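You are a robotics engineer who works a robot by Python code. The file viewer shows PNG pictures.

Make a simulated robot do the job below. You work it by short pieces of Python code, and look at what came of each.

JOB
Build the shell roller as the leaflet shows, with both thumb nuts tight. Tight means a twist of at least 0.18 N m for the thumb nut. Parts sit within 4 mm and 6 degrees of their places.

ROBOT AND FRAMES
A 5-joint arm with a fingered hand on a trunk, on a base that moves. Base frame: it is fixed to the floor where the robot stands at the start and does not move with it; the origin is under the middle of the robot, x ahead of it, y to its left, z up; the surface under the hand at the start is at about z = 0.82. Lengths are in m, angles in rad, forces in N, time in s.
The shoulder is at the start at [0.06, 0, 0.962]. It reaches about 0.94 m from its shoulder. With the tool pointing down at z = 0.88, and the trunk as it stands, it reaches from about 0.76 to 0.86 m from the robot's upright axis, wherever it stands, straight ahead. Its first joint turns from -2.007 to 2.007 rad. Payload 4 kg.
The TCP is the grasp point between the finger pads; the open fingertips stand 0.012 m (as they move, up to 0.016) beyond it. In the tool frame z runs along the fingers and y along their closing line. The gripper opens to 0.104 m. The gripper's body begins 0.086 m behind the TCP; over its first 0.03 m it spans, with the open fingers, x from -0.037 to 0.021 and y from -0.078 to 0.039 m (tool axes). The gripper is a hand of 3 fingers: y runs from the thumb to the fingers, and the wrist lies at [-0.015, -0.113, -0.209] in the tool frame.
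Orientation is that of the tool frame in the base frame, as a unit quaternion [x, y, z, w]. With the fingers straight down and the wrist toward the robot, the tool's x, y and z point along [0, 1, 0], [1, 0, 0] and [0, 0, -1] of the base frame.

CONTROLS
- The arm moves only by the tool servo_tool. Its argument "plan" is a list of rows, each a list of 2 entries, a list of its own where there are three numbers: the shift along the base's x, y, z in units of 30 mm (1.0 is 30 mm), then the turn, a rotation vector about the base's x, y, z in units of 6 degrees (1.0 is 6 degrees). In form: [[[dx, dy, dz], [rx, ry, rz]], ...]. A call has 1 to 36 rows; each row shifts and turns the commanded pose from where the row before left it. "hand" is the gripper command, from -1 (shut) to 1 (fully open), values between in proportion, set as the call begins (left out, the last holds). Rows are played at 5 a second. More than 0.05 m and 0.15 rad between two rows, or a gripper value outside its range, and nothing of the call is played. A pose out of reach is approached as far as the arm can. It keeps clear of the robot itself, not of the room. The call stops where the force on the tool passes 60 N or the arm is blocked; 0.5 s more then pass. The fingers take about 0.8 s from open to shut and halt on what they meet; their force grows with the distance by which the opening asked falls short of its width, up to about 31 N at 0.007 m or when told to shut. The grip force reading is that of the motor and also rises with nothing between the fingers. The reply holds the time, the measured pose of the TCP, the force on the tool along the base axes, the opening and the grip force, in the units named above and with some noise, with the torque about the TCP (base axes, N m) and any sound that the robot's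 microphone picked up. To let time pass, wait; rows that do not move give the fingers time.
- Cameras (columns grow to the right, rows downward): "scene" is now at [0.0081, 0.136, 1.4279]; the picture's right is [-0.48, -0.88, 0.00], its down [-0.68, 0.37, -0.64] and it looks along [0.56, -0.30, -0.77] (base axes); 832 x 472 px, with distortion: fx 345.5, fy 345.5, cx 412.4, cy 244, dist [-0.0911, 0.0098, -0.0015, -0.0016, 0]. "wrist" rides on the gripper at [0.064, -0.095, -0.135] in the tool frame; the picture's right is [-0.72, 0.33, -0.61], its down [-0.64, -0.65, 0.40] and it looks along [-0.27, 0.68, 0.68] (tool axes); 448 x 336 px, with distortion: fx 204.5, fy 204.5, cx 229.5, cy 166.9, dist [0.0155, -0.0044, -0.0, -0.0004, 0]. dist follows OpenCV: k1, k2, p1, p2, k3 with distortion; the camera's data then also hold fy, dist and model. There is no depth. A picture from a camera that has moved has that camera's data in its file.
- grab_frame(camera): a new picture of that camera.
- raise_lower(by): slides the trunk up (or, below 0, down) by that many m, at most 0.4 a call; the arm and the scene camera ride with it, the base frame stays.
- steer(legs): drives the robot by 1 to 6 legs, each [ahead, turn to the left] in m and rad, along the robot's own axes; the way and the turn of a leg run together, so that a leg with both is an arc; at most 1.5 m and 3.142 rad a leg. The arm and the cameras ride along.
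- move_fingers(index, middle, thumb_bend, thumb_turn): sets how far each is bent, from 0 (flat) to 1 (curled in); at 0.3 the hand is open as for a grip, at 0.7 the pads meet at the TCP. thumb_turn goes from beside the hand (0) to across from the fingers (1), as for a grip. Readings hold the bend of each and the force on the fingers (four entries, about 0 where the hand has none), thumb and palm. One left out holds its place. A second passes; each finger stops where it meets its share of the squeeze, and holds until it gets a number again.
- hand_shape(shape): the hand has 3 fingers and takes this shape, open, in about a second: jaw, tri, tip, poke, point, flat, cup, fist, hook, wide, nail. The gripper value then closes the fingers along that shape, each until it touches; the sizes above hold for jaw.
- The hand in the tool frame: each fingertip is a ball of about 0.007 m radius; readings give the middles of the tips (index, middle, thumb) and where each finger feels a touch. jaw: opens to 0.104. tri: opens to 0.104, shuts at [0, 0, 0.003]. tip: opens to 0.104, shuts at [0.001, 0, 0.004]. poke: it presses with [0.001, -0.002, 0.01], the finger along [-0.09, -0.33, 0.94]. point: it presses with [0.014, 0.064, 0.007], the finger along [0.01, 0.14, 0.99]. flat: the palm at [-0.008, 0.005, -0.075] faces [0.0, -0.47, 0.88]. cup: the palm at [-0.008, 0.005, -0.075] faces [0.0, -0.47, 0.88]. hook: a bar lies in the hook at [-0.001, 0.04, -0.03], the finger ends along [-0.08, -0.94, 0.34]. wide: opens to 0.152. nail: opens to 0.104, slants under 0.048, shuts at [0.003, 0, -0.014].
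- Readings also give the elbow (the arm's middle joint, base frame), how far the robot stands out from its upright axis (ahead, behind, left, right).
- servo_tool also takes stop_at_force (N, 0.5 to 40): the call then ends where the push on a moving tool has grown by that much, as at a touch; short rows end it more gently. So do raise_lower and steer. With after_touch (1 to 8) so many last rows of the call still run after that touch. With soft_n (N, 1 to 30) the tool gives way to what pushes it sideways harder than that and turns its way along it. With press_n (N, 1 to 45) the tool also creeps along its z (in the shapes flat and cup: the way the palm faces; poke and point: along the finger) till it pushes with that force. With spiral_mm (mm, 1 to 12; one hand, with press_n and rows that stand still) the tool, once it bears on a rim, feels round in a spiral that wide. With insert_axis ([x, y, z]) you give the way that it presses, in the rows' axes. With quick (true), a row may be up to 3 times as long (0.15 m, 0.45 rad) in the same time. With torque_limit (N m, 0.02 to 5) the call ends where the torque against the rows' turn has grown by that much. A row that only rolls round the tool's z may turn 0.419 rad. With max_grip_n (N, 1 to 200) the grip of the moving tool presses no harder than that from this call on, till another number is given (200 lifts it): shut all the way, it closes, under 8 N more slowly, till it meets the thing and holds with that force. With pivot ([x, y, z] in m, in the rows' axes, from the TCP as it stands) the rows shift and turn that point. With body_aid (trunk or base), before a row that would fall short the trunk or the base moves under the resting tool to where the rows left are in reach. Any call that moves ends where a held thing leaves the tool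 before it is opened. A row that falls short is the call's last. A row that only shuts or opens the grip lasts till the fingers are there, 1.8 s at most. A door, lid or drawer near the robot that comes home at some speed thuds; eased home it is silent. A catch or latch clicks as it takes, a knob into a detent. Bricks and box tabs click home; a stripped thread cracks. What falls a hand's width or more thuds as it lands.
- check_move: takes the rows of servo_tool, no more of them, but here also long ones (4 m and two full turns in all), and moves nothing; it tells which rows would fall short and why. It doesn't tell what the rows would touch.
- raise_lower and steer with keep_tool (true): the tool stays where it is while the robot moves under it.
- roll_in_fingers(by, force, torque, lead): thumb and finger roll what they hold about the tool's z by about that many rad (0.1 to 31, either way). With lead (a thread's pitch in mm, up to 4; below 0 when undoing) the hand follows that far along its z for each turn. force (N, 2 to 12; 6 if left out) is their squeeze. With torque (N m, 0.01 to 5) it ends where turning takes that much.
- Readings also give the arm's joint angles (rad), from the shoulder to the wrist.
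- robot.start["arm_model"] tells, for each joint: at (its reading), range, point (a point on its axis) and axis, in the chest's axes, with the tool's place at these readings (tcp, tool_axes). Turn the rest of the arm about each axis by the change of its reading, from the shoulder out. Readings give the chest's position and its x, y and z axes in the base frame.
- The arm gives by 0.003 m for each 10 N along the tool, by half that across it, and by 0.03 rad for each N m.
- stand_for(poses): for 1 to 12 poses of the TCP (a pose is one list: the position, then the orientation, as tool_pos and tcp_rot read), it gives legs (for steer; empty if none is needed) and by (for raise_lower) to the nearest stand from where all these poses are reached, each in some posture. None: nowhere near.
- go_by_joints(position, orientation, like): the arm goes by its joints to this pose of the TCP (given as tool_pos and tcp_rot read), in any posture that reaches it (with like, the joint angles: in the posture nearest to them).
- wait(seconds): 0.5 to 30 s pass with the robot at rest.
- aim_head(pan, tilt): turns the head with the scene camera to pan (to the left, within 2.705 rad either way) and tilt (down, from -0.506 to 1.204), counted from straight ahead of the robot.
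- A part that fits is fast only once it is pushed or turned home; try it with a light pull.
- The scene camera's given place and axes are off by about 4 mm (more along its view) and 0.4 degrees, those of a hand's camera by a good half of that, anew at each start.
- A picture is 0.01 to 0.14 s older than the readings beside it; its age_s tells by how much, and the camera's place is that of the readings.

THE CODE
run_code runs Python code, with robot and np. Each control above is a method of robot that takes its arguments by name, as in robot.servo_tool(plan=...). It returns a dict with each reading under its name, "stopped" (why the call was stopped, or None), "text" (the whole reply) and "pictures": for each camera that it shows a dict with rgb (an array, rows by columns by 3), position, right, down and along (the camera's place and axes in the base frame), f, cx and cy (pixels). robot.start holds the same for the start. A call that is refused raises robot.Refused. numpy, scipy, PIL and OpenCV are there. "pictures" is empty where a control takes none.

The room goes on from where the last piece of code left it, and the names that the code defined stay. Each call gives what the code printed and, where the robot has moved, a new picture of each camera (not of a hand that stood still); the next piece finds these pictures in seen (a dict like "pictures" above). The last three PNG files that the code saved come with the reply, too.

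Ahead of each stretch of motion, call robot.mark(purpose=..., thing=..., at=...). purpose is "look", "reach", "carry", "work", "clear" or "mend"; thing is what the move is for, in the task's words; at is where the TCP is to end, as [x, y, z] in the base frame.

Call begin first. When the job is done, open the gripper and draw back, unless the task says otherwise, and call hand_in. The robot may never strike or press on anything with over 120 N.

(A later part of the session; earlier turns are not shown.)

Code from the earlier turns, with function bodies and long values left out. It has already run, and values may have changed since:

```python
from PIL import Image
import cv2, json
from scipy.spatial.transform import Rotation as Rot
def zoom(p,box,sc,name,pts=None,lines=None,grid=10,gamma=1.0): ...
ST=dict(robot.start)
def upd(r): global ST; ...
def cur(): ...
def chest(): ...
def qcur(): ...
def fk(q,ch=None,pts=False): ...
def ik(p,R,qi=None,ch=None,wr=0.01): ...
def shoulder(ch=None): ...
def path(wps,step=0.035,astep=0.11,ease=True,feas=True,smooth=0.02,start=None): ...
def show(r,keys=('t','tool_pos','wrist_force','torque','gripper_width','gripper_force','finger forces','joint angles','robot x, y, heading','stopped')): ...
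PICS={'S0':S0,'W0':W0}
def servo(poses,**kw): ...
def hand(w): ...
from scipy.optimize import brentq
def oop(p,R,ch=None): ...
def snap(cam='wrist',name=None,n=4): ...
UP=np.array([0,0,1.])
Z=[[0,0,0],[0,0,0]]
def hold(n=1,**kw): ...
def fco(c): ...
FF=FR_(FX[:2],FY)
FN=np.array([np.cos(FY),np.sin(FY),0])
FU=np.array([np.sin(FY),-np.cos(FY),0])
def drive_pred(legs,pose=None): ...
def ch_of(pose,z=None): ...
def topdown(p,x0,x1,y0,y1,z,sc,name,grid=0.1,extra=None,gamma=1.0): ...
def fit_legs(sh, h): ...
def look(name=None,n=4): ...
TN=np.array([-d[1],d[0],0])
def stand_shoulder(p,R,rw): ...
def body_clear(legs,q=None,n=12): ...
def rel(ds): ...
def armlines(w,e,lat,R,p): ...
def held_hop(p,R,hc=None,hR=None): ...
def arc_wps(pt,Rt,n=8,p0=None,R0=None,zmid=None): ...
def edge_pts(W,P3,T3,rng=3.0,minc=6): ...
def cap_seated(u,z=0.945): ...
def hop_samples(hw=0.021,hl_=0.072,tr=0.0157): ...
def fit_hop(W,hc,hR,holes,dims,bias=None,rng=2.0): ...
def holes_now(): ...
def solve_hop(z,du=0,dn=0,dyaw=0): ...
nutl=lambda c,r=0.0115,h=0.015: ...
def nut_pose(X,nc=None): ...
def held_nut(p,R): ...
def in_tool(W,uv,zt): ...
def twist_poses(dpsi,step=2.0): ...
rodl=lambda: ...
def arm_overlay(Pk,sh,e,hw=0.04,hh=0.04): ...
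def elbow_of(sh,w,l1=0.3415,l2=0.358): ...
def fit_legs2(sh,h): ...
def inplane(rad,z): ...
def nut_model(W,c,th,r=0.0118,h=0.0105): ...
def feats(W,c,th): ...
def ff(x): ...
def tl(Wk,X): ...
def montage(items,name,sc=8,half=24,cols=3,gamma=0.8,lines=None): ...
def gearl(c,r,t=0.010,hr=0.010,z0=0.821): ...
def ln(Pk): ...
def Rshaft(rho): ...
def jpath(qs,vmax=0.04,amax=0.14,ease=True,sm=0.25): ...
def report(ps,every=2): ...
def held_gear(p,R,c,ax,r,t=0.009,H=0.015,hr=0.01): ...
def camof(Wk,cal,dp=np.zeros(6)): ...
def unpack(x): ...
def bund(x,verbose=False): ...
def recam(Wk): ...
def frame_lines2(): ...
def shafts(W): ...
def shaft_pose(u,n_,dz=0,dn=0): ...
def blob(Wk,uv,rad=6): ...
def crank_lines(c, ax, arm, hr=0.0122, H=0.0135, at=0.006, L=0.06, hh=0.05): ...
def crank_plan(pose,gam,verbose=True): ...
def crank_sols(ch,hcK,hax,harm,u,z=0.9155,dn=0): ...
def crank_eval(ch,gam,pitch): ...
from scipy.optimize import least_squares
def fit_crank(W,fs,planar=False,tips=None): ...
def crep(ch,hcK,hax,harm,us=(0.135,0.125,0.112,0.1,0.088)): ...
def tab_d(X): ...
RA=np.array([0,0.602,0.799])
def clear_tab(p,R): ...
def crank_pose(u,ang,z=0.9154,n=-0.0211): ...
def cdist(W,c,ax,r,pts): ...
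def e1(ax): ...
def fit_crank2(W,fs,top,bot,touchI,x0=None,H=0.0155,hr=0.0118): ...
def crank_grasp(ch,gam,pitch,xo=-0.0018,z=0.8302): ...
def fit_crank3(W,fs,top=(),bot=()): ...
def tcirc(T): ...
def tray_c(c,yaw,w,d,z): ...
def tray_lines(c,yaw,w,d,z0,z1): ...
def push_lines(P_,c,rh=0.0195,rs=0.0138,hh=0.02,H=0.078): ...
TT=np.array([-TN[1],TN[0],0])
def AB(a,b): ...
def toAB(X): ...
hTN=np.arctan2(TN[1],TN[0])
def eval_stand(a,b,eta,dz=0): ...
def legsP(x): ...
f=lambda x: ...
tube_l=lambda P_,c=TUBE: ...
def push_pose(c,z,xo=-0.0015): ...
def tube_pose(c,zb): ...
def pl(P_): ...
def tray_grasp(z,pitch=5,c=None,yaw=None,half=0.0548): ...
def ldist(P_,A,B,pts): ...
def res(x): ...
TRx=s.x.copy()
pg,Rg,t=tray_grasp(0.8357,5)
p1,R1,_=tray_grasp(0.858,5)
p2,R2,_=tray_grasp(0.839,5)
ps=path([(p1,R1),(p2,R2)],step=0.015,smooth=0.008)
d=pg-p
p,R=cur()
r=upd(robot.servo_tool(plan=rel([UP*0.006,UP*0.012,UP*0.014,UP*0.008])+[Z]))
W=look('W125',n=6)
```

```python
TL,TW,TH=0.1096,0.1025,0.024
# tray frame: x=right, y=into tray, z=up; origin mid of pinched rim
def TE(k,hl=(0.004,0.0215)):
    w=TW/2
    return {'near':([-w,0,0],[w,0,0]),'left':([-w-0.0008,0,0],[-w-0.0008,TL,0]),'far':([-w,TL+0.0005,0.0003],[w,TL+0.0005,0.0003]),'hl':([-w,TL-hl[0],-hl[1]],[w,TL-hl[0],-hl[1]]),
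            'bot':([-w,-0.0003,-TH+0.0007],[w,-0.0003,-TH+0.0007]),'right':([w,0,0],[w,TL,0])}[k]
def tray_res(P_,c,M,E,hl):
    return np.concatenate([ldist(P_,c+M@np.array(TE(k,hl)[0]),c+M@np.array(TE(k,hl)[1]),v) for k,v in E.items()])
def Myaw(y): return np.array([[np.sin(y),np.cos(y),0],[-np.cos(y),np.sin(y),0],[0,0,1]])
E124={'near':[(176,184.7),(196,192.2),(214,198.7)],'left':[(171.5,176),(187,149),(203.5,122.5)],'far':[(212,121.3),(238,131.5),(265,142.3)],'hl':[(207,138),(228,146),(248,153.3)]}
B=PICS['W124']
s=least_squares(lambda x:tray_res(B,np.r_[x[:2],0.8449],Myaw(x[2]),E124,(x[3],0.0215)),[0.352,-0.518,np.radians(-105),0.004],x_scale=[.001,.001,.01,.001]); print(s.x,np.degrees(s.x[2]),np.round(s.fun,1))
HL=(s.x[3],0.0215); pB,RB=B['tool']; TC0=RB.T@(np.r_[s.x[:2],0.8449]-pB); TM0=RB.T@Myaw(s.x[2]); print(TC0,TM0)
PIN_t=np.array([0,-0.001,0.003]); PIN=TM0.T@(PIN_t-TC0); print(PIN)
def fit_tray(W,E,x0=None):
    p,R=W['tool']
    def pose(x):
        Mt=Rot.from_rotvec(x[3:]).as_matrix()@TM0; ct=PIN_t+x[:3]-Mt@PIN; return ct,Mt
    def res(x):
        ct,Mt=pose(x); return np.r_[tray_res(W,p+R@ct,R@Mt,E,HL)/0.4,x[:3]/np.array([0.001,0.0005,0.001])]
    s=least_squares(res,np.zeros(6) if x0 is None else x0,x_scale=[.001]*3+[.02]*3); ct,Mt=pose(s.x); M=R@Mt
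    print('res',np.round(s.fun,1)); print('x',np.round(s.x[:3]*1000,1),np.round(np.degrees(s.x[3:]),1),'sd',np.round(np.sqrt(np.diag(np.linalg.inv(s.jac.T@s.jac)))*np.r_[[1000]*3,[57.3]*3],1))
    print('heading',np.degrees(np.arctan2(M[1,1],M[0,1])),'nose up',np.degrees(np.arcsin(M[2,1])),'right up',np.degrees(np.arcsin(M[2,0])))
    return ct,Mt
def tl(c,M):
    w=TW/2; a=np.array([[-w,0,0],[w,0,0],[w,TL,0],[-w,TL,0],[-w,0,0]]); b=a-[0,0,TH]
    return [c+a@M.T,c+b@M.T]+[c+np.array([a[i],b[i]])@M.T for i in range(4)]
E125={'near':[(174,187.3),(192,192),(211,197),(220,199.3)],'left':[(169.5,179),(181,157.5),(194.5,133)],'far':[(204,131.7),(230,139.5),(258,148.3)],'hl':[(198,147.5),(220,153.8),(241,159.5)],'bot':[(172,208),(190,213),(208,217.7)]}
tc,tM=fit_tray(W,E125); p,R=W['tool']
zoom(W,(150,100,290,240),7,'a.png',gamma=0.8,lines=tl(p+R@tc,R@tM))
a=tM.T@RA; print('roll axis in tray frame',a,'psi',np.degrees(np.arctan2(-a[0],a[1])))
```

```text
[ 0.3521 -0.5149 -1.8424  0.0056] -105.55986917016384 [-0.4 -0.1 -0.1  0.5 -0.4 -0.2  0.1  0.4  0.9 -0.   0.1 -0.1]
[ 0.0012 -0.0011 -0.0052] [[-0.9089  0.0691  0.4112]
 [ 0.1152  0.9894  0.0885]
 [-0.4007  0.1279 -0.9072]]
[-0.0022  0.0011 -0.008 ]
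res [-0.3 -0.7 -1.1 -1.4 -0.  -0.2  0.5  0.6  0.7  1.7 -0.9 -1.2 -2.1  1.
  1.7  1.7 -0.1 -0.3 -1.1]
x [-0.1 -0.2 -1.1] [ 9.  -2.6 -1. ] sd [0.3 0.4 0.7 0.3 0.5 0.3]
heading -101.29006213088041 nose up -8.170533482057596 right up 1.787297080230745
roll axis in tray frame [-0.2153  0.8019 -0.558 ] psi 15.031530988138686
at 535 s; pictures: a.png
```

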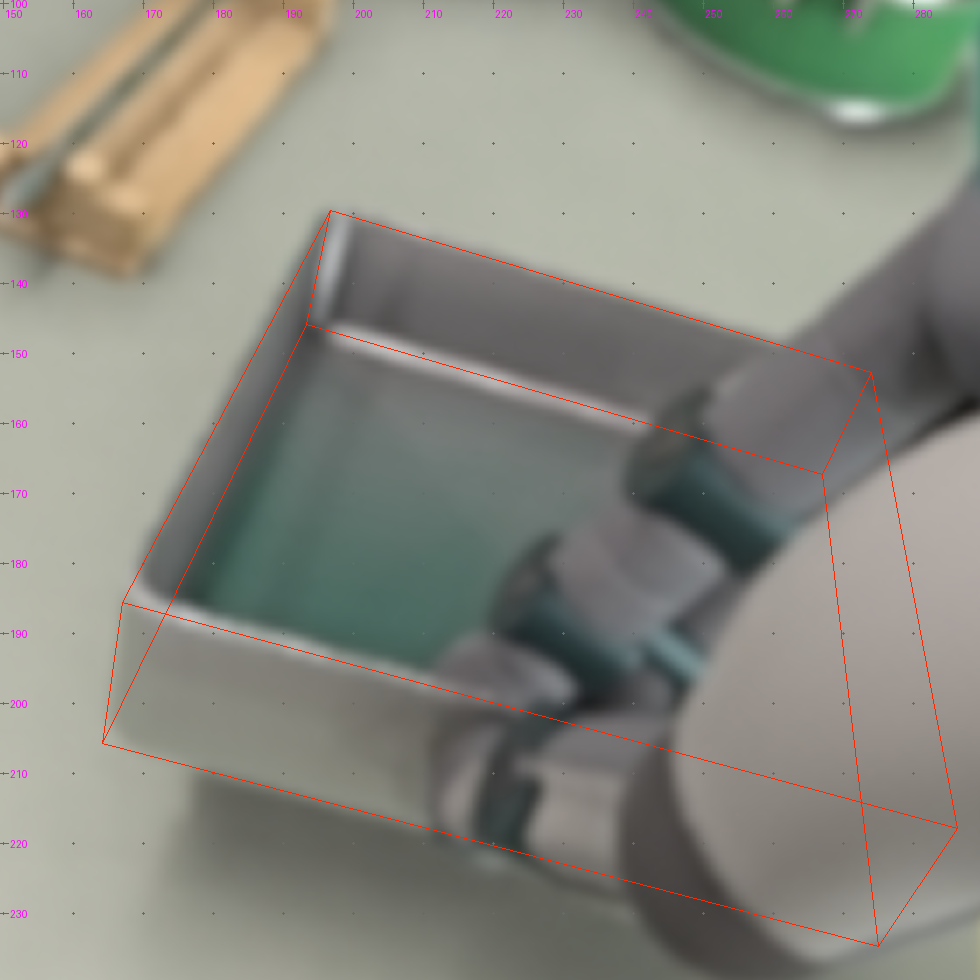

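```python
MF=np.array([FU,FN,UP]).T
def tray_pose(u,n,z,roll=0,nose=0,yaw=0):
    M=MF@Rot.from_euler('zxy',np.radians([yaw,nose,-roll])).as_matrix(); R_=M@tM.T; return FF(u,n,z)-R_@tc,R_
p_,R_=tray_pose(0,-0.13,0.863,nose=1.0)
sh,az=stand_shoulder(p_,R_,0.315); print(toAB(sh),np.degrees(az-hTN),np.linalg.norm(p_[:2]-sh))
for eta in (50,55,60,65):
    L1=fit_legs(sh,hTN+np.radians(eta)); bc=body_clear(L1,qcur(),n=6); ch=ch_of(drive_pred(L1))
    print(eta,np.round(L1,3).tolist(),np.round(bc.min(0)[:3],3),[np.round(toAB(x_),2).tolist() for x_ in bc[1::2,3:5]])
    for n in (-0.185,-0.10):
        a_,b_=tray_pose(0,n,0.863,nose=1); print('    ',n,np.round(ik(a_,b_,np.array([0.8,0.5,2.3,-0.8,0.5]),ch)[0],2),round(np.degrees(oop(a_,b_,ch)),1))
topdown(PICS['SJ1'],0.1,0.85,-1.1,-0.2,0.83,1000,'a.png')
```

```text
[-0.1209 -0.0643] 6.610241553135449 0.501865867742328
50 [[0.099, 0.514], [-0.581, 0.0]] [-0.055  0.77   0.045] [[0.62, -0.31], [0.75, -0.21], [0.85, -0.08], [0.72, -0.23], [0.6, -0.38], [0.48, -0.53]]
     -0.185 [ 0.73  0.46  2.56 -0.88  0.59] -2.6
     -0.1 [ 0.77  0.55  2.31 -0.71  0.56] 1.1
55 [[-0.042, 0.601], [-0.447, 0.0]] [0.052 0.767 0.05 ] [[0.6, -0.32], [0.69, -0.22], [0.77, -0.11], [0.68, -0.23], [0.6, -0.35], [0.51, -0.47]]
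     -0.185 [ 0.81  0.46  2.56 -0.88  0.59] -2.6
     -0.1 [ 0.86  0.55  2.31 -0.71  0.56] 1.1
60 [[-0.149, 0.688], [-0.346, 0.0]] [0.073 0.764 0.055] [[0.58, -0.32], [0.66, -0.23], [0.72, -0.12], [0.66, -0.22], [0.61, -0.32], [0.55, -0.42]]
     -0.185 [ 0.9   0.46  2.56 -0.88  0.59] -2.6
     -0.1 [ 0.95  0.55  2.31 -0.71  0.56] 1.1
65 [[-0.233, 0.775], [-0.267, 0.0]] [0.084 0.762 0.06 ] [[0.57, -0.32], [0.64, -0.23], [0.69, -0.12], [0.65, -0.2], [0.61, -0.28], [0.58, -0.36]]
     -0.185 [ 0.99  0.46  2.56 -0.88  0.59] -2.6
     -0.1 [ 1.03  0.55  2.31 -0.71  0.56] 1.1
at 535 s; pictures: a.png
```

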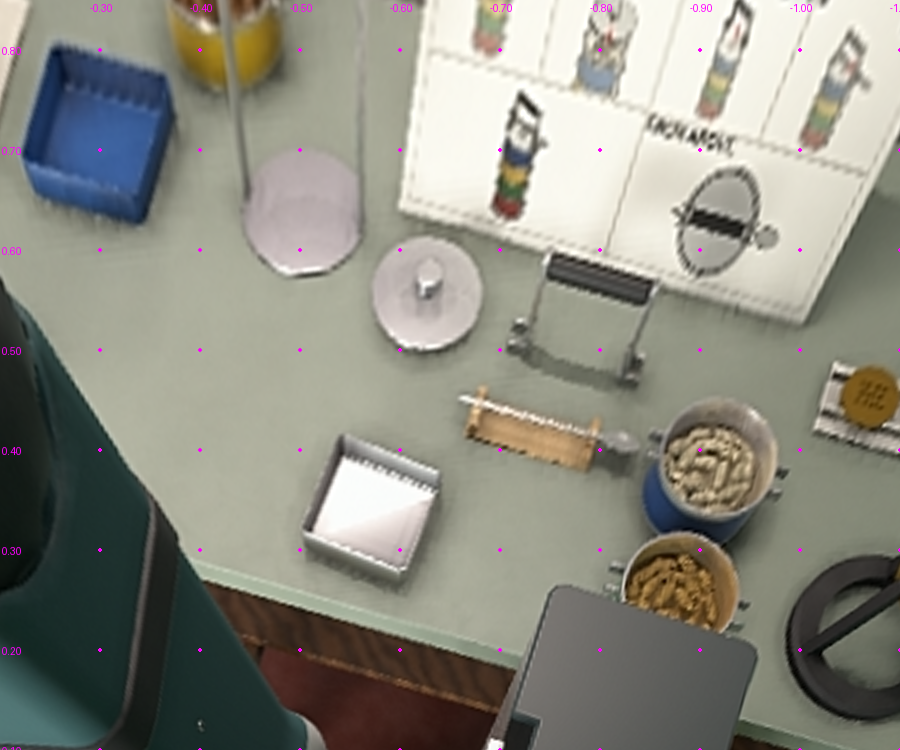

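```python
p_,R_=tray_pose(0,-0.125,0.863,nose=1.0)
def tray_pts(p,R): return np.vstack(tl(p+R@tc,R@tM)[:2])
for rw in (0.30,0.32):
    sh,az=stand_shoulder(p_,R_,rw)
    for Ls in (0.0,-0.08,-0.15):
        f=lambda x:(lambda P:P[:2]+0.06*np.array([np.cos(P[2]),np.sin(P[2])])-sh)(drive_pred([[Ls,0],[x[0],x[1]]]))
        s=least_squares(f,[-0.5,0.9]); L1=([[Ls,0.0]] if Ls else [])+[[float(s.x[0]),float(s.x[1])]]; bc=body_clear(L1,qcur(),n=6); P1=drive_pred(L1)
        print(rw,np.round(L1,3).tolist(),'eta',round(np.degrees(P1[2]-hTN)),np.round(bc.min(0)[:3],3),[np.round(toAB(x_),2).tolist() for x_ in bc[1::2,3:5]])
    for dz in (0.12,0.16):
      ch=ch_of(P1,chest()[0][2]+dz)
      for n in (-0.19,-0.10):
        a_,b_=tray_pose(0,n,0.863,nose=1); print('    ',dz,n,np.round(ik(a_,b_,np.array([0.8,0.5,2.3,-0.8,0.5]),ch)[0],2),round(np.degrees(oop(a_,b_,ch)),1))
print(toAB((0.654,-0.446)),toAB((0.621,-0.559)),toAB((0.676,-0.18)))
```

```text
0.3 [[-0.498, 1.406]] eta 101 [0.113 0.761 0.1  ] [[0.61, -0.26], [0.67, -0.08], [0.63, 0.11]]
0.3 [[-0.08, 0.0], [-0.441, 1.742]] eta 120 [0.076 0.769 0.09 ] [[0.46, -0.41], [0.43, -0.42], [0.41, -0.43], [0.61, -0.21], [0.65, 0.08], [0.54, 0.34]]
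0.3 [[-0.15, 0.0], [-0.4, 2.141]] eta 143 [0.087 0.785 0.071] [[0.43, -0.42], [0.39, -0.43], [0.34, -0.45], [0.6, -0.14], [0.6, 0.26], [0.33, 0.56]]
     0.12 -0.19 [ 1.95  1.37  2.37 -1.99 -1.9 ] -3.4
     0.12 -0.1 [ 1.95  1.39  2.14 -1.95 -1.93] 1.0
     0.16 -0.19 [ 1.95  1.49  2.25 -2.   -1.9 ] -3.4
     0.16 -0.1 [ 1.95  1.53  2.01 -1.97 -1.93] 1.0
0.32 [[-0.509, 1.321]] eta 96 [0.116 0.757 0.081] [[0.6, -0.28], [0.65, -0.12], [0.63, 0.04]]
0.32 [[-0.08, 0.0], [-0.449, 1.629]] eta 114 [0.076 0.762 0.077] [[0.46, -0.41], [0.43, -0.42], [0.41, -0.43], [0.59, -0.24], [0.64, 0.02], [0.56, 0.27]]
0.32 [[-0.15, 0.0], [-0.405, 2.001]] eta 135 [0.087 0.776 0.058] [[0.43, -0.42], [0.39, -0.43], [0.34, -0.45], [0.58, -0.18], [0.6, 0.19], [0.39, 0.49]]
     0.12 -0.19 [ 1.95  1.39  2.25 -2.   -1.82] -3.1
     0.12 -0.1 [ 1.95  1.44  1.98 -1.94 -1.9 ] 0.9
     0.16 -0.19 [ 1.95  1.51  2.13 -2.01 -1.83] -3.1
     0.16 -0.1 [ 1.95  1.57  1.84 -1.95 -1.9 ] 0.9
[ 0.752  -0.2471] [ 0.7517 -0.3648] [0.6994 0.0146]
at 535 s; pictures: none, as the robot has not moved
```

```python
p_,R_=tray_pose(0,-0.125,0.863,nose=1.0)
sh,az=stand_shoulder(p_,R_,0.31); L1=fit_legs(sh,hTN+np.radians(60)); P1=drive_pred(L1); print(L1,toAB(sh))
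for dz in (0.10,0.14):
    ch=ch_of(P1,chest()[0][2]+dz)
    for n in (-0.2,-0.17,-0.10):
        a_,b_=tray_pose(0,n,0.863,nose=1); print('    ',dz,n,np.round(ik(a_,b_,np.array([0.8,0.5,2.3,-0.8,0.5]),ch)[0],2),round(np.degrees(oop(a_,b_,ch)),1))
DZT=0.12
# carry pose: level tray, same first joint
def level_at(az_ab,reach,z):
    X=np.r_[shoulder()[:2]+reach*np.array([np.cos(hTN+az_ab),np.sin(hTN+az_ab)]),z]
    f=lambda y:oop(X,Myaw(y)@Rot.from_rotvec([np.radians(2),0,0]).as_matrix()@tM.T)
    y=brentq(f,hTN+az_ab-0.8,hTN+az_ab+0.4); return X,Myaw(y)@Rot.from_rotvec([np.radians(2),0,0]).as_matrix()@tM.T
Xc,Rc=level_at(np.radians(-70),0.48,0.955); qC=ik(Xc,Rc,qcur())[0]; print(qC)
ps=jpath([qC])
for a_,b_ in ps[::2]: T_=tray_pts(a_,b_); print(np.round(toAB(a_),3),round(a_[2],3),'low',round(T_[:,2].min(),3),'maxa',round((T_@TN).max(),3))
pose=drive_pred([])
for L_,th in L1:
    for k in range(4):
        pose=drive_pred([[L_/4,th/4]],pose); a_,b_=fk(qC,ch_of(pose,chest()[0][2]+DZT)); T_=tray_pts(a_,b_)
        print(np.round(toAB(a_),2),'low',round(T_[:,2].min(),3),'a',np.round([(T_@TN).min(),(T_@TN).max()],2),'b',np.round([(T_@TT).min(),(T_@TT).max()],2))
print(body_clear(L1).min(0))
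```

```text
[[-0.1228775153350044, 0.6881813606347801], [-0.365264918892895, 0.0]] [-0.111  -0.0644]
     0.1 -0.2 [ 0.89  0.86  2.51 -1.22  0.6 ] -3.9
     0.1 -0.17 [ 0.91  0.85  2.43 -1.13  0.59] -2.1
     0.1 -0.1 [ 0.94  0.86  2.24 -0.95  0.57] 0.9
     0.14 -0.2 [ 0.89  1.01  2.43 -1.29  0.6 ] -3.9
     0.14 -0.17 [ 0.91  0.99  2.36 -1.2   0.59] -2.1
     0.14 -0.1 [ 0.94  0.99  2.18 -1.02  0.57] 0.9
[ 1.647   0.1543  2.4911 -0.5167  0.5677]
[ 0.473 -0.386] 0.889 low 0.856 maxa 0.531
[ 0.439 -0.332] 0.918 low 0.89 maxa 0.496
[ 0.404 -0.266] 0.939 low 0.917 maxa 0.46
[ 0.373 -0.197] 0.951 low 0.933 maxa 0.426
[ 0.354 -0.152] 0.955 low 0.937 maxa 0.407
[ 0.4  -0.12] low 1.057 a [0.34 0.47] b [-0.24 -0.11]
[ 0.43 -0.08] low 1.057 a [0.38 0.52] b [-0.2  -0.06]
[ 0.46 -0.04] low 1.057 a [0.42 0.56] b [-0.16 -0.01]
[0.48 0.01] low 1.057 a [0.44 0.59] b [-0.11  0.04]
[ 0.44 -0.07] low 1.057 a [0.4  0.55] b [-0.19 -0.04]
[ 0.39 -0.15] low 1.057 a [0.35 0.5 ] b [-0.27 -0.12]
[ 0.35 -0.23] low 1.057 a [0.31 0.46] b [-0.35 -0.2 ]
[ 0.3  -0.31] low 1.057 a [0.26 0.41] b [-0.42 -0.27]
[0.0659 0.7643 0.0645 0.     0.     0.    ]
at 535 s; pictures: none, as the robot has not moved
```

```python
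r=servo(ps)
r=upd(robot.raise_lower(by=DZT)); show(r); print({k:r[k] for k in r if 'tip' in k or 'touch' in k})
W=look('W126',n=6); p,R=cur()
zoom(W,(150,100,290,240),7,'a.png',gamma=0.8,lines=tl(p+R@tc,R@tM))
zoom(W,(150,100,290,240),7,'b.png',gamma=0.8)
```

```text
t: 536.9 | tool_pos: [0.2981, -0.2429, 0.9533] | wrist_force: [0.0, 0.4, -0.4] | torque: [0.03, 0.0, -0.01] | gripper_width: 0.0 | gripper_force: 31.0 | finger forces: [22.2, 7.3, 0.1, 0.1, 29.4, 0.0] | joint angles: [1.646, 0.161, 0.0, 2.501, 0.0, -0.534, 0.567] | robot x, y, heading: [0.2068, 0.2254, 0.082] | stopped: None
  err [ 0.2552  1.416  -1.7   ] [-0.1162 -0.008   0.015 ]
t: 538.9 | tool_pos: [0.2992, -0.2434, 1.0726] | wrist_force: [-0.9, 0.0, 0.1] | torque: [0.01, -0.06, 0.02] | gripper_width: 0.0 | gripper_force: 30.6 | finger forces: [22.9, 7.5, 0.0, 0.0, 30.3, 0.0] | joint angles: [1.644, 0.161, 0.0, 2.499, 0.0, -0.531, 0.569] | robot x, y, heading: [0.2068, 0.2254, 0.082] | stopped: None
{'fingertips': [[0.006, 0.005, 0.0041], [-0.0126, 0.0033, 0.0031], [0.0018, -0.0057, 0.0024]], 'touch': [[0.0062, 0.0011, 0.0036], [-0.0116, 0.0001, 0.002], [0.0004, -0.0017, 0.0029]]}
at 539 s; pictures: scene, wrist, a.png, b.png
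```

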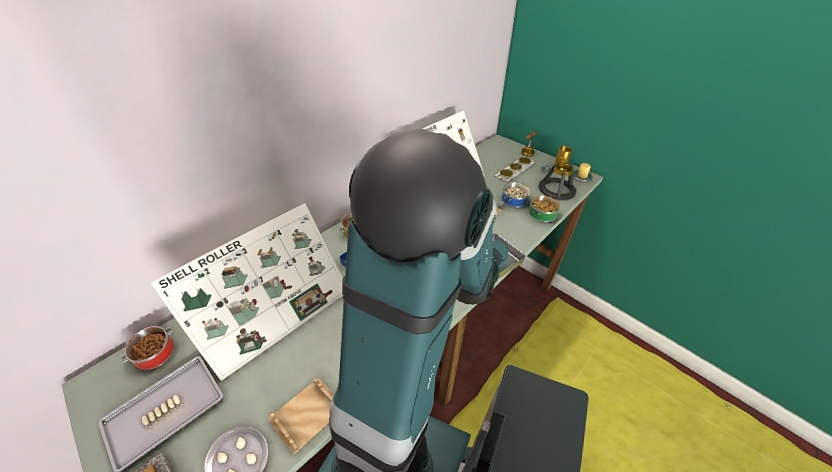

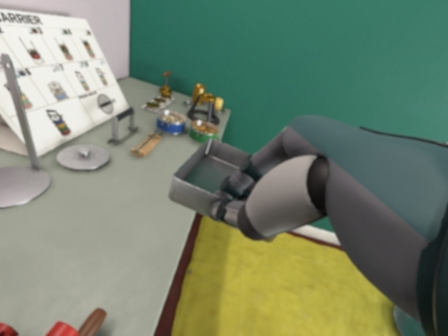

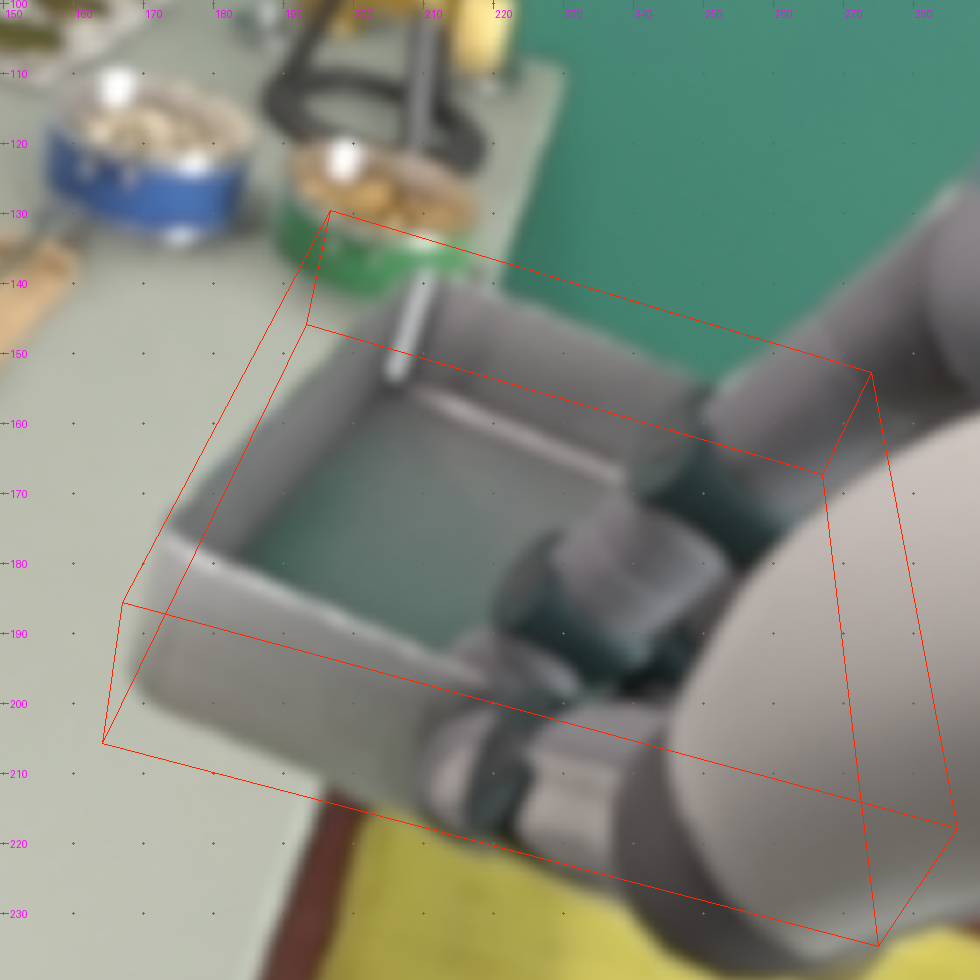

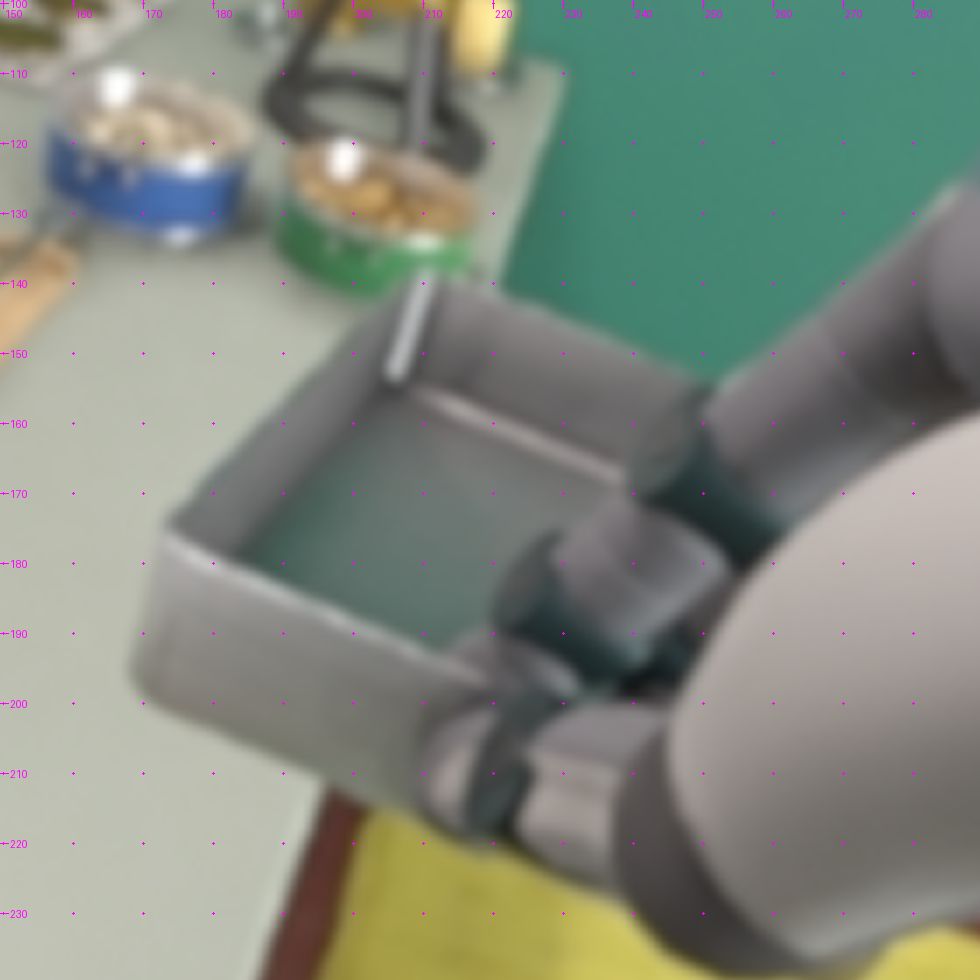

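```python
E126={'near':[(178,179),(193,186),(210,193)],'left':[(176,171.5),(189,159),(203,145)],'far':[(218,140.5),(234,147),(250,153.5)],'hl':[(212,156.5),(225,162),(237,167)],'bot':[(175,202),(186,206.7),(195,210.5)]}
tc,tM=fit_tray(W,E126); p,R=W['tool']
zoom(W,(150,100,290,240),7,'a.png',gamma=0.8,lines=tl(p+R@tc,R@tM))
a=tM.T@RA; print('roll axis in tray frame',a,'psi',np.degrees(np.arctan2(-a[0],a[1])),'low',tray_pts(p,R)[:,2].min())
print(tM.T@np.array([0,0,1.]),tM.T@np.array([0,1.,0]))
for t in ST['touch']: print(tM.T@(np.array(t)-tc))
```

```text
res [-1.3 -0.  -0.7 -0.2  0.3 -0.  -0.1 -0.4 -0.8  0.2  0.3  0.2  0.9  0.7
  0.5  0.4  0.2 -1.3]
x [ 0.4  0.1 -1.3] [ 9.9 -3.  10.5] sd [0.4 0.4 0.7 0.3 0.7 0.4]
heading -114.33750150663334 nose up -3.9760449858488713 right up -1.8916896508544063
roll axis in tray frame [-0.336   0.8064 -0.4875] psi 22.617238785500348 low 1.0451160323683468
[-0.4364  0.2952 -0.85  ] [0.0212 0.9478 0.3183]
[-0.0081  0.0028 -0.0065]
[ 0.0085  0.0036 -0.0129]
[-0.0027  0.0007 -0.0092]
at 539 s; pictures: a.png
```

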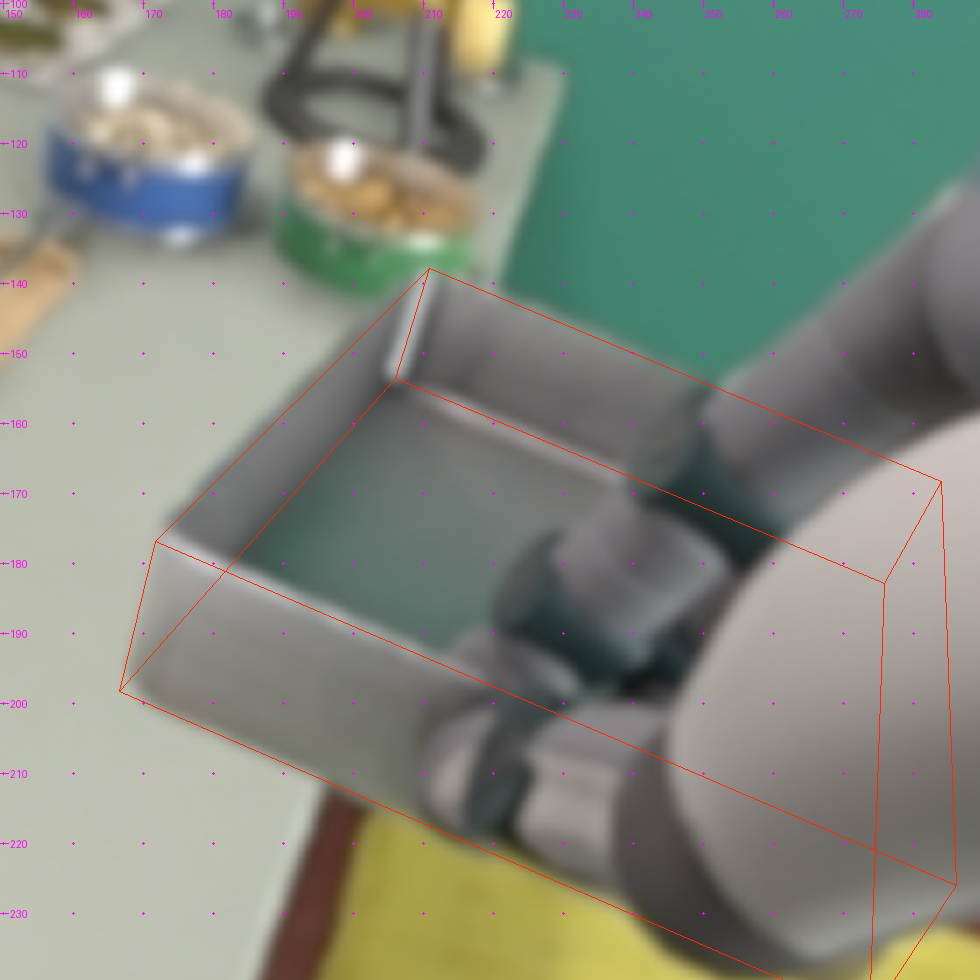

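```python
p_,R_=tray_pose(0,-0.135,0.863,nose=1.0)
sh,az=stand_shoulder(p_,R_,0.30); print(toAB(sh),np.degrees(az-hTN))
for eta in (60,65,70):
    L1=fit_legs(sh,hTN+np.radians(eta)); print(eta,L1,body_clear(L1).min(0)[:3])
L1=fit_legs(sh,hTN+np.radians(65)); P1=drive_pred(L1); ch=ch_of(P1)
for n in (-0.19,-0.165,-0.10):
    a_,b_=tray_pose(0,n,0.863,nose=1); print('    ',n,np.round(ik(a_,b_,np.array([0.8,0.5,2.3,-0.8,0.5]),ch)[0],2),round(np.degrees(oop(a_,b_,ch)),1))
pose=drive_pred([]); qn=qcur(); ok=True
for L_,th in L1:
    for k in range(4):
        pose=drive_pred([[L_/4,th/4]],pose); a_,b_=fk(qn,ch_of(pose)); T_=tray_pts(a_,b_); ok&=(T_@TN).max()<0.66
        print(np.round(toAB(a_),2),'low',round(T_[:,2].min(),3),'a',np.round([(T_@TN).min(),(T_@TN).max()],2),'b',np.round([(T_@TT).min(),(T_@TT).max()],2))
if ok:
    r=upd(robot.steer(legs=L1)); show(r); print(toAB(shoulder()),np.degrees(drive_pred([])[2]-hTN)); print({k:r[k] for k in r if 'tip' in k or 'touch' in k})
    W=look('W127',n=6); p,R=cur(); S=snap('scene','SK1')
    zoom(W,(150,100,290,240),7,'a.png',gamma=0.8,lines=tl(p+R@tc,R@tM))
```

```text
[-0.1057 -0.1249] 14.156601054335807
60 [[-0.018164559960664683, 0.688281053693819], [-0.5106945773424372, 0.0]] [0.0371 0.7041 0.0848]
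65 [[-0.12672679090770533, 0.7755475162935356], [-0.41075646291154655, 0.0]] [0.0657 0.7019 0.0899]
70 [[-0.21487910026239104, 0.862813978893252], [-0.3301204478521528, 0.0]] [0.0716 0.7001 0.0951]
     -0.19 [ 0.84  0.98  2.41 -1.33  0.52] -4.2
     -0.165 [ 0.86  0.97  2.36 -1.26  0.51] -2.1
     -0.1 [ 0.91  0.97  2.19 -1.09  0.48] 2.0
[ 0.4  -0.11] low 1.045 a [0.35 0.46] b [-0.22 -0.11]
[ 0.45 -0.07] low 1.045 a [0.39 0.52] b [-0.19 -0.05]
[ 0.48 -0.02] low 1.045 a [0.43 0.57] b [-0.14  0.01]
[0.5  0.04] low 1.045 a [0.46 0.6 ] b [-0.08  0.07]
[ 0.46 -0.05] low 1.045 a [0.41 0.56] b [-0.17 -0.02]
[ 0.41 -0.14] low 1.045 a [0.37 0.52] b [-0.26 -0.11]
[ 0.37 -0.24] low 1.045 a [0.33 0.47] b [-0.35 -0.2 ]
[ 0.33 -0.33] low 1.045 a [0.28 0.43] b [-0.45 -0.3 ]
t: 543.5 | tool_pos: [0.2083, -0.4123, 1.0718] | wrist_force: [0.4, 0.0, -1.4] | torque: [0.04, 0.05, 0.0] | gripper_width: 0.0 | gripper_force: 30.9 | finger forces: [22.1, 8.9, 0.1, 0.0, 30.8, 0.0] | joint angles: [1.644, 0.161, 0.0, 2.499, 0.0, -0.531, 0.569] | robot x, y, heading: [-0.1822, -0.1305, 0.829] | stopped: None
[-0.1112 -0.1226] 63.700380804848365
{'fingertips': [[0.0055, 0.0041, 0.0034], [-0.0112, 0.0056, 0.0037], [0.0006, -0.0075, 0.0024]], 'touch': [[0.0058, 0.0012, 0.0029], [-0.0113, 0.0011, 0.0021], [-0.0001, -0.0021, 0.0023]]}
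at 544 s; pictures: scene, wrist, a.png
```

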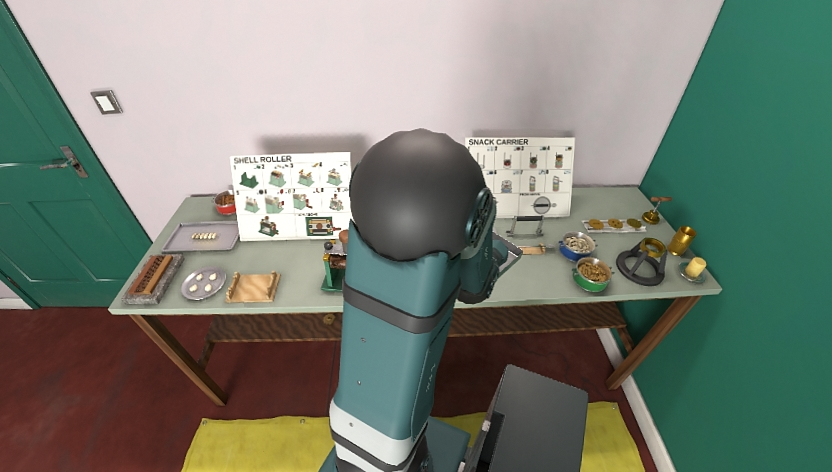

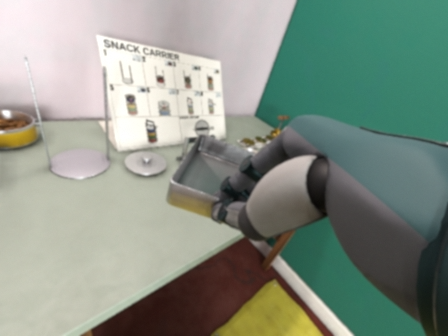

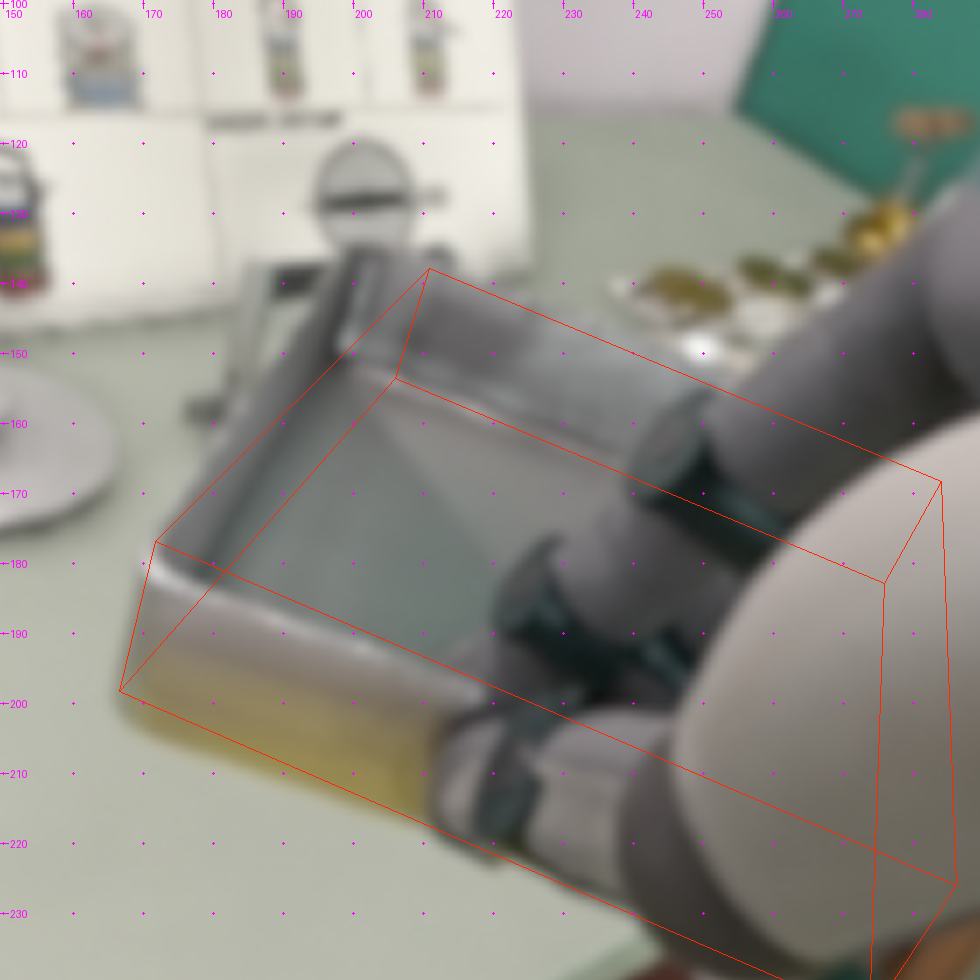

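```python
E127={'near':[(176,182.8),(189,188),(202,192.3),(216,198)],'left':[(172.5,175),(184,156.5),(196.5,137.5)],'far':[(210,137.3),(228,144),(246,151)],'hl':[(204,153.5),(220,159.3),(236,165)],'bot':[(174,205.5),(190,211.3),(206,216.7)]}
tc,tM=fit_tray(W,E127); p,R=W['tool']
a=tM.T@RA; print('psi',np.degrees(np.arctan2(-a[0],a[1])))
def tray_feas(u,n,z,nose=1.0,yaw=0.0,at=0.0):
    # roll (about the tray's long axis) chosen so that the arm can take the pose; (u,n,z) is the point 'at' along the tray's rim centre line
    def g(ro):
        M=MF@Rot.from_euler('zxy',np.radians([yaw,nose,-ro])).as_matrix(); R_=M@tM.T; return FF(u,n,z)-M[:,1]*at-R_@tc,R_
    ro=brentq(lambda ro:oop(*g(ro)),-40,40); tray_feas.roll=ro; return g(ro)
for n in (-0.19,-0.165,-0.14,-0.12,-0.10):
    out=[]
    for yw in (0,2,-2):
        tray_feas(0,n,0.863,yaw=yw); out.append(round(tray_feas.roll,1))
    print(n,out)
zoom(W,(150,100,290,240),7,'a.png',gamma=0.8,lines=tl(p+R@tc,R@tM))
```

```text
res [-1.1  0.1 -0.8  0.8  0.5 -0.4  0.1  0.5 -0.1 -0.1  0.5 -0.1 -1.   0.2
  0.7  0.3 -0.4 -0.  -0.5]
x [-0.4 -0.  -0.5] [12.1  0.6  3.4] sd [0.3 0.4 0.7 0.3 0.6 0.3]
heading -63.18086953108709 nose up -2.2063768129308725 right up -4.28077757724867
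psi 13.782309755793683
-0.19 [-21.9, -17.7, -26.2]
-0.165 [-18.9, -14.9, -23.1]
-0.14 [-16.4, -12.5, -20.4]
-0.12 [-14.6, -10.8, -18.5]
-0.1 [-13.0, -9.2, -16.8]
at 544 s; pictures: a.png
```

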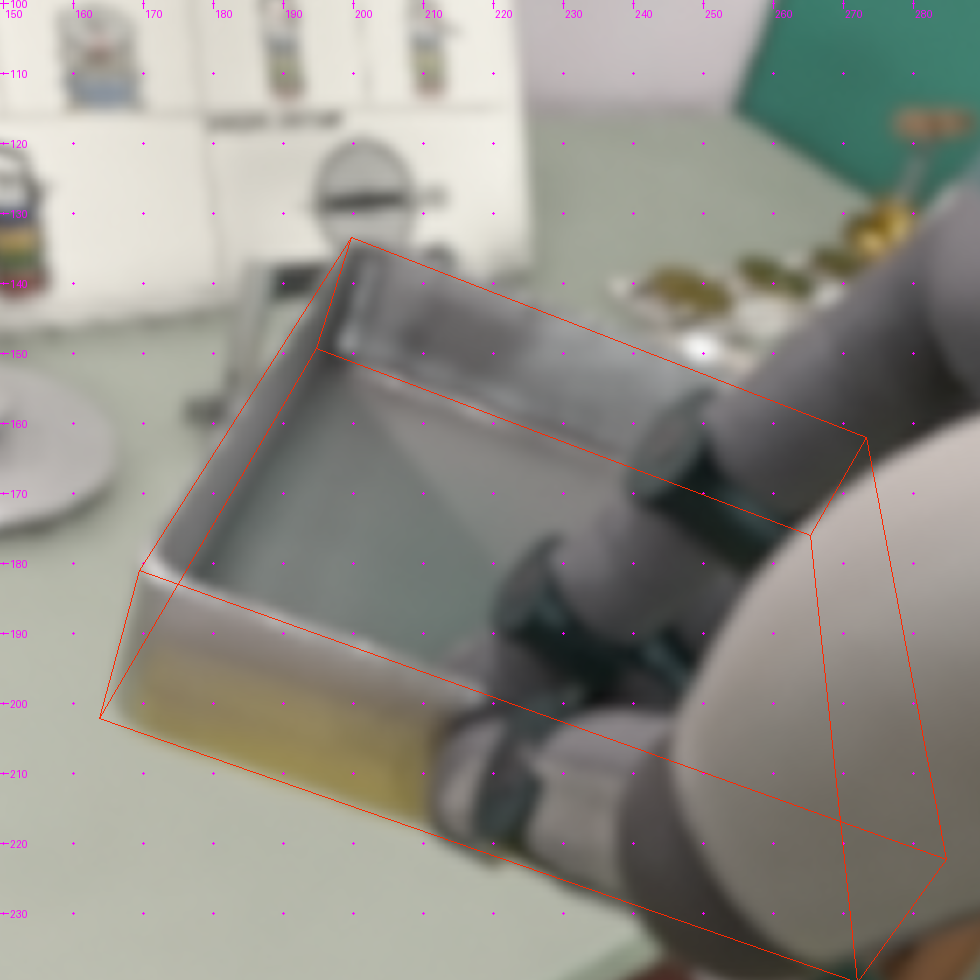

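```python
ims=[]; ref=np.asarray(W['rgb'],np.float32).mean(2)
def shift_of(a,b,box):
    x0,y0,x1,y1=box; t=a[y0:y1,x0:x1]; s_=b[y0-15:y1+15,x0-15:x1+15]; m=cv2.matchTemplate(s_,t,cv2.TM_CCOEFF_NORMED); j,i=np.unravel_index(m.argmax(),m.shape); return i-15,j-15
for k in range(4):
    r=upd(robot.wait(seconds=0.5)); Wk=snap(name=None,n=1); g=np.asarray(Wk['rgb'],np.float32).mean(2)
    print(r['t'],r['finger forces'],r['fingertips'],shift_of(ref,g,(166,176,190,204)),shift_of(ref,g,(194,142,212,160)))
    ims.append(cv2.resize(np.asarray(Wk['rgb'],np.uint8)[120:230,155:265],None,fx=4,fy=4,interpolation=cv2.INTER_CUBIC))
Image.fromarray(np.vstack([np.hstack(ims[:2]),np.hstack(ims[2:])])).save('a.png')
```

```text
544.0 [22.0, 8.7, 0.0, 0.1, 30.8, 0.1] [[0.0055, 0.0041, 0.0034], [-0.0112, 0.0056, 0.0037], [0.0006, -0.0075, 0.0024]] (np.int64(0), np.int64(0)) (np.int64(0), np.int64(0))
544.6 [21.7, 8.6, 0.1, 0.0, 30.2, 0.1] [[0.0066, 0.003, 0.0047], [-0.0112, 0.0056, 0.0037], [0.0006, -0.0075, 0.0024]] (np.int64(0), np.int64(0)) (np.int64(0), np.int64(0))
545.1 [21.5, 8.5, 0.1, 0.0, 29.8, 0.0] [[0.0066, 0.003, 0.0047], [-0.0112, 0.0056, 0.0037], [0.0006, -0.0075, 0.0024]] (np.int64(0), np.int64(0)) (np.int64(0), np.int64(0))
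545.6 [21.6, 8.5, 0.0, 0.1, 29.9, 0.0] [[0.0066, 0.003, 0.0047], [-0.0112, 0.0056, 0.0037], [0.0006, -0.0075, 0.0024]] (np.int64(0), np.int64(0)) (np.int64(0), np.int64(0))
at 546 s; pictures: scene, wrist, a.png
```

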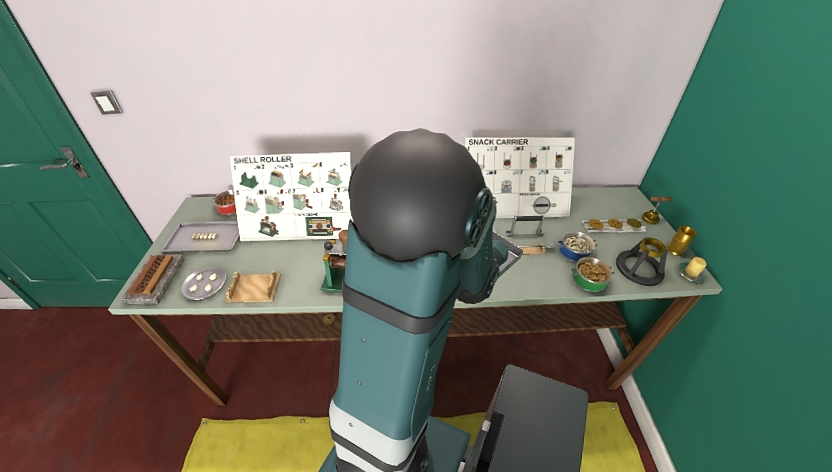

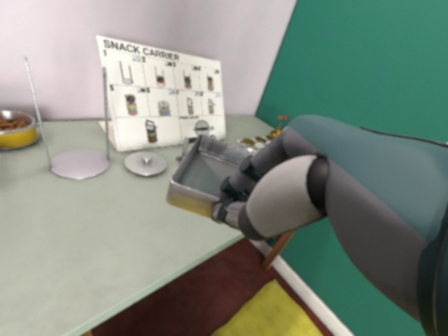

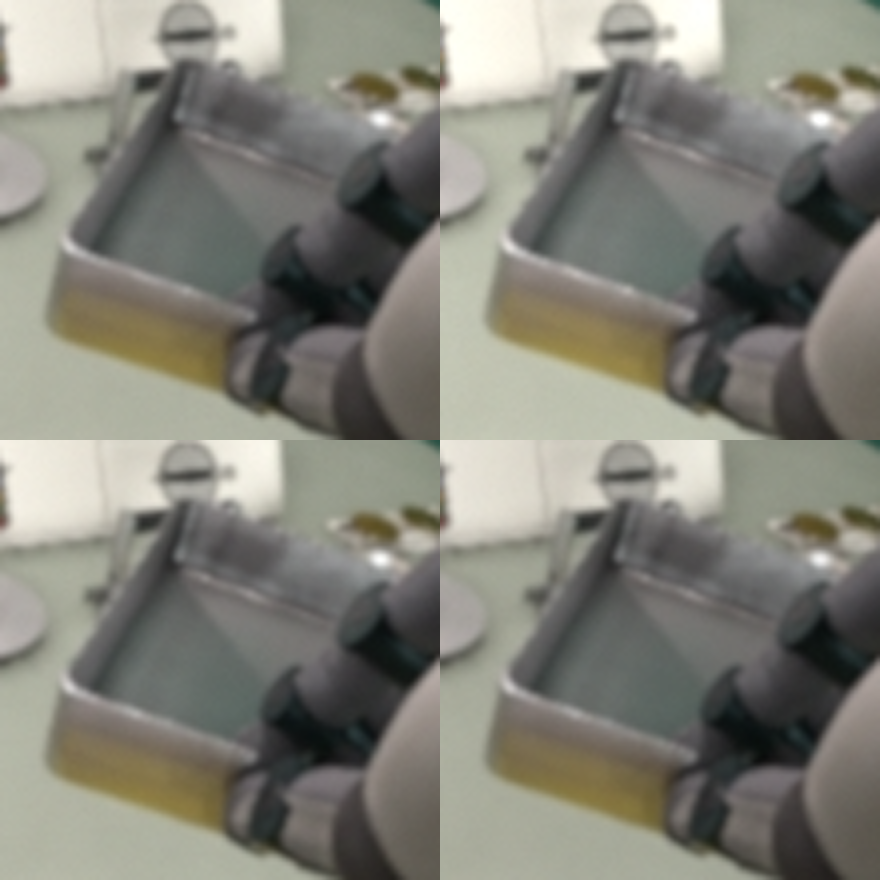

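```python
a_,b_=tray_pose(0,-0.14,0.863,nose=1.0,yaw=1.5)
d=brentq(lambda d:oop(a_,b_,ch_of(drive_pred([[d,0]]))),-0.1,0.2); print(d); ch=ch_of(drive_pred([[d,0]]))
for n in (-0.2,-0.165,-0.10):
    a_,b_=tray_pose(0,n,0.863,nose=1,yaw=1.5); print('    ',n,np.round(ik(a_,b_,np.array([0.8,0.5,2.3,-0.8,0.5]),ch)[0],2),round(np.degrees(oop(a_,b_,ch)),1))
r=upd(robot.steer(legs=[[float(d),0.0]])); show(r); print(toAB(shoulder()))
W=look('W128',n=6); p,R=cur(); zoom(W,(150,100,290,240),7,'a.png',gamma=0.8,lines=tl(p+R@tc,R@tM))
pA,RA_=tray_feas(0.0,-0.195,0.875,nose=2,yaw=4,at=0.0); print(tray_feas.roll)
qA=ik(pA,RA_,np.array([0.9,0.9,2.4,-1.3,0.5]))[0]; print(qA)
qm=qcur()*0.5+qA*0.5
ps=jpath([qA],vmax=0.03,amax=0.09)
for a_,b_ in ps[::2]+ps[-1:]:
    T_=np.array([fco(x_) for x_ in tray_pts(a_,b_)]); print(np.round(T_.min(0),3),np.round(T_.max(0),3))
```

```text
0.07615064657967081
     -0.2 [ 0.95  0.99  2.55 -1.45  0.49] -3.9
     -0.165 [ 0.98  0.96  2.47 -1.34  0.47] -1.4
     -0.1 [ 1.01  0.93  2.31 -1.15  0.46] 1.7
t: 547.1 | tool_pos: [0.2571, -0.3589, 1.0735] | wrist_force: [0.4, 0.1, -0.7] | torque: [0.07, 0.01, -0.03] | gripper_width: 0.0 | gripper_force: 31.4 | finger forces: [21.5, 8.5, 0.0, 0.0, 30.0, 0.0] | joint angles: [1.644, 0.159, 0.0, 2.499, 0.0, -0.529, 0.569] | robot x, y, heading: [-0.1295, -0.0752, 0.828] | stopped: None
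[-0.0814 -0.0571]
0.18362992955312626
[ 0.9516  0.9468  2.5591 -1.4277  0.4565]
[ 0.246 -0.143  1.038] [0.395 0.007 1.074]
[ 0.202 -0.129  1.01 ] [0.348 0.019 1.044]
[ 0.153 -0.121  0.98 ] [0.294 0.023 1.011]
[ 0.103 -0.121  0.95 ] [0.238 0.017 0.978]
[ 0.056 -0.13   0.921] [0.181 0.001 0.948]
[ 0.011 -0.147  0.893] [ 0.126 -0.025  0.92 ]
[-0.029 -0.172  0.866] [ 0.074 -0.061  0.894]
[-0.059 -0.199  0.851] [ 0.051 -0.081  0.879]
[-0.059 -0.199  0.851] [ 0.051 -0.081  0.879]
at 547 s; pictures: scene, wrist, a.png
```

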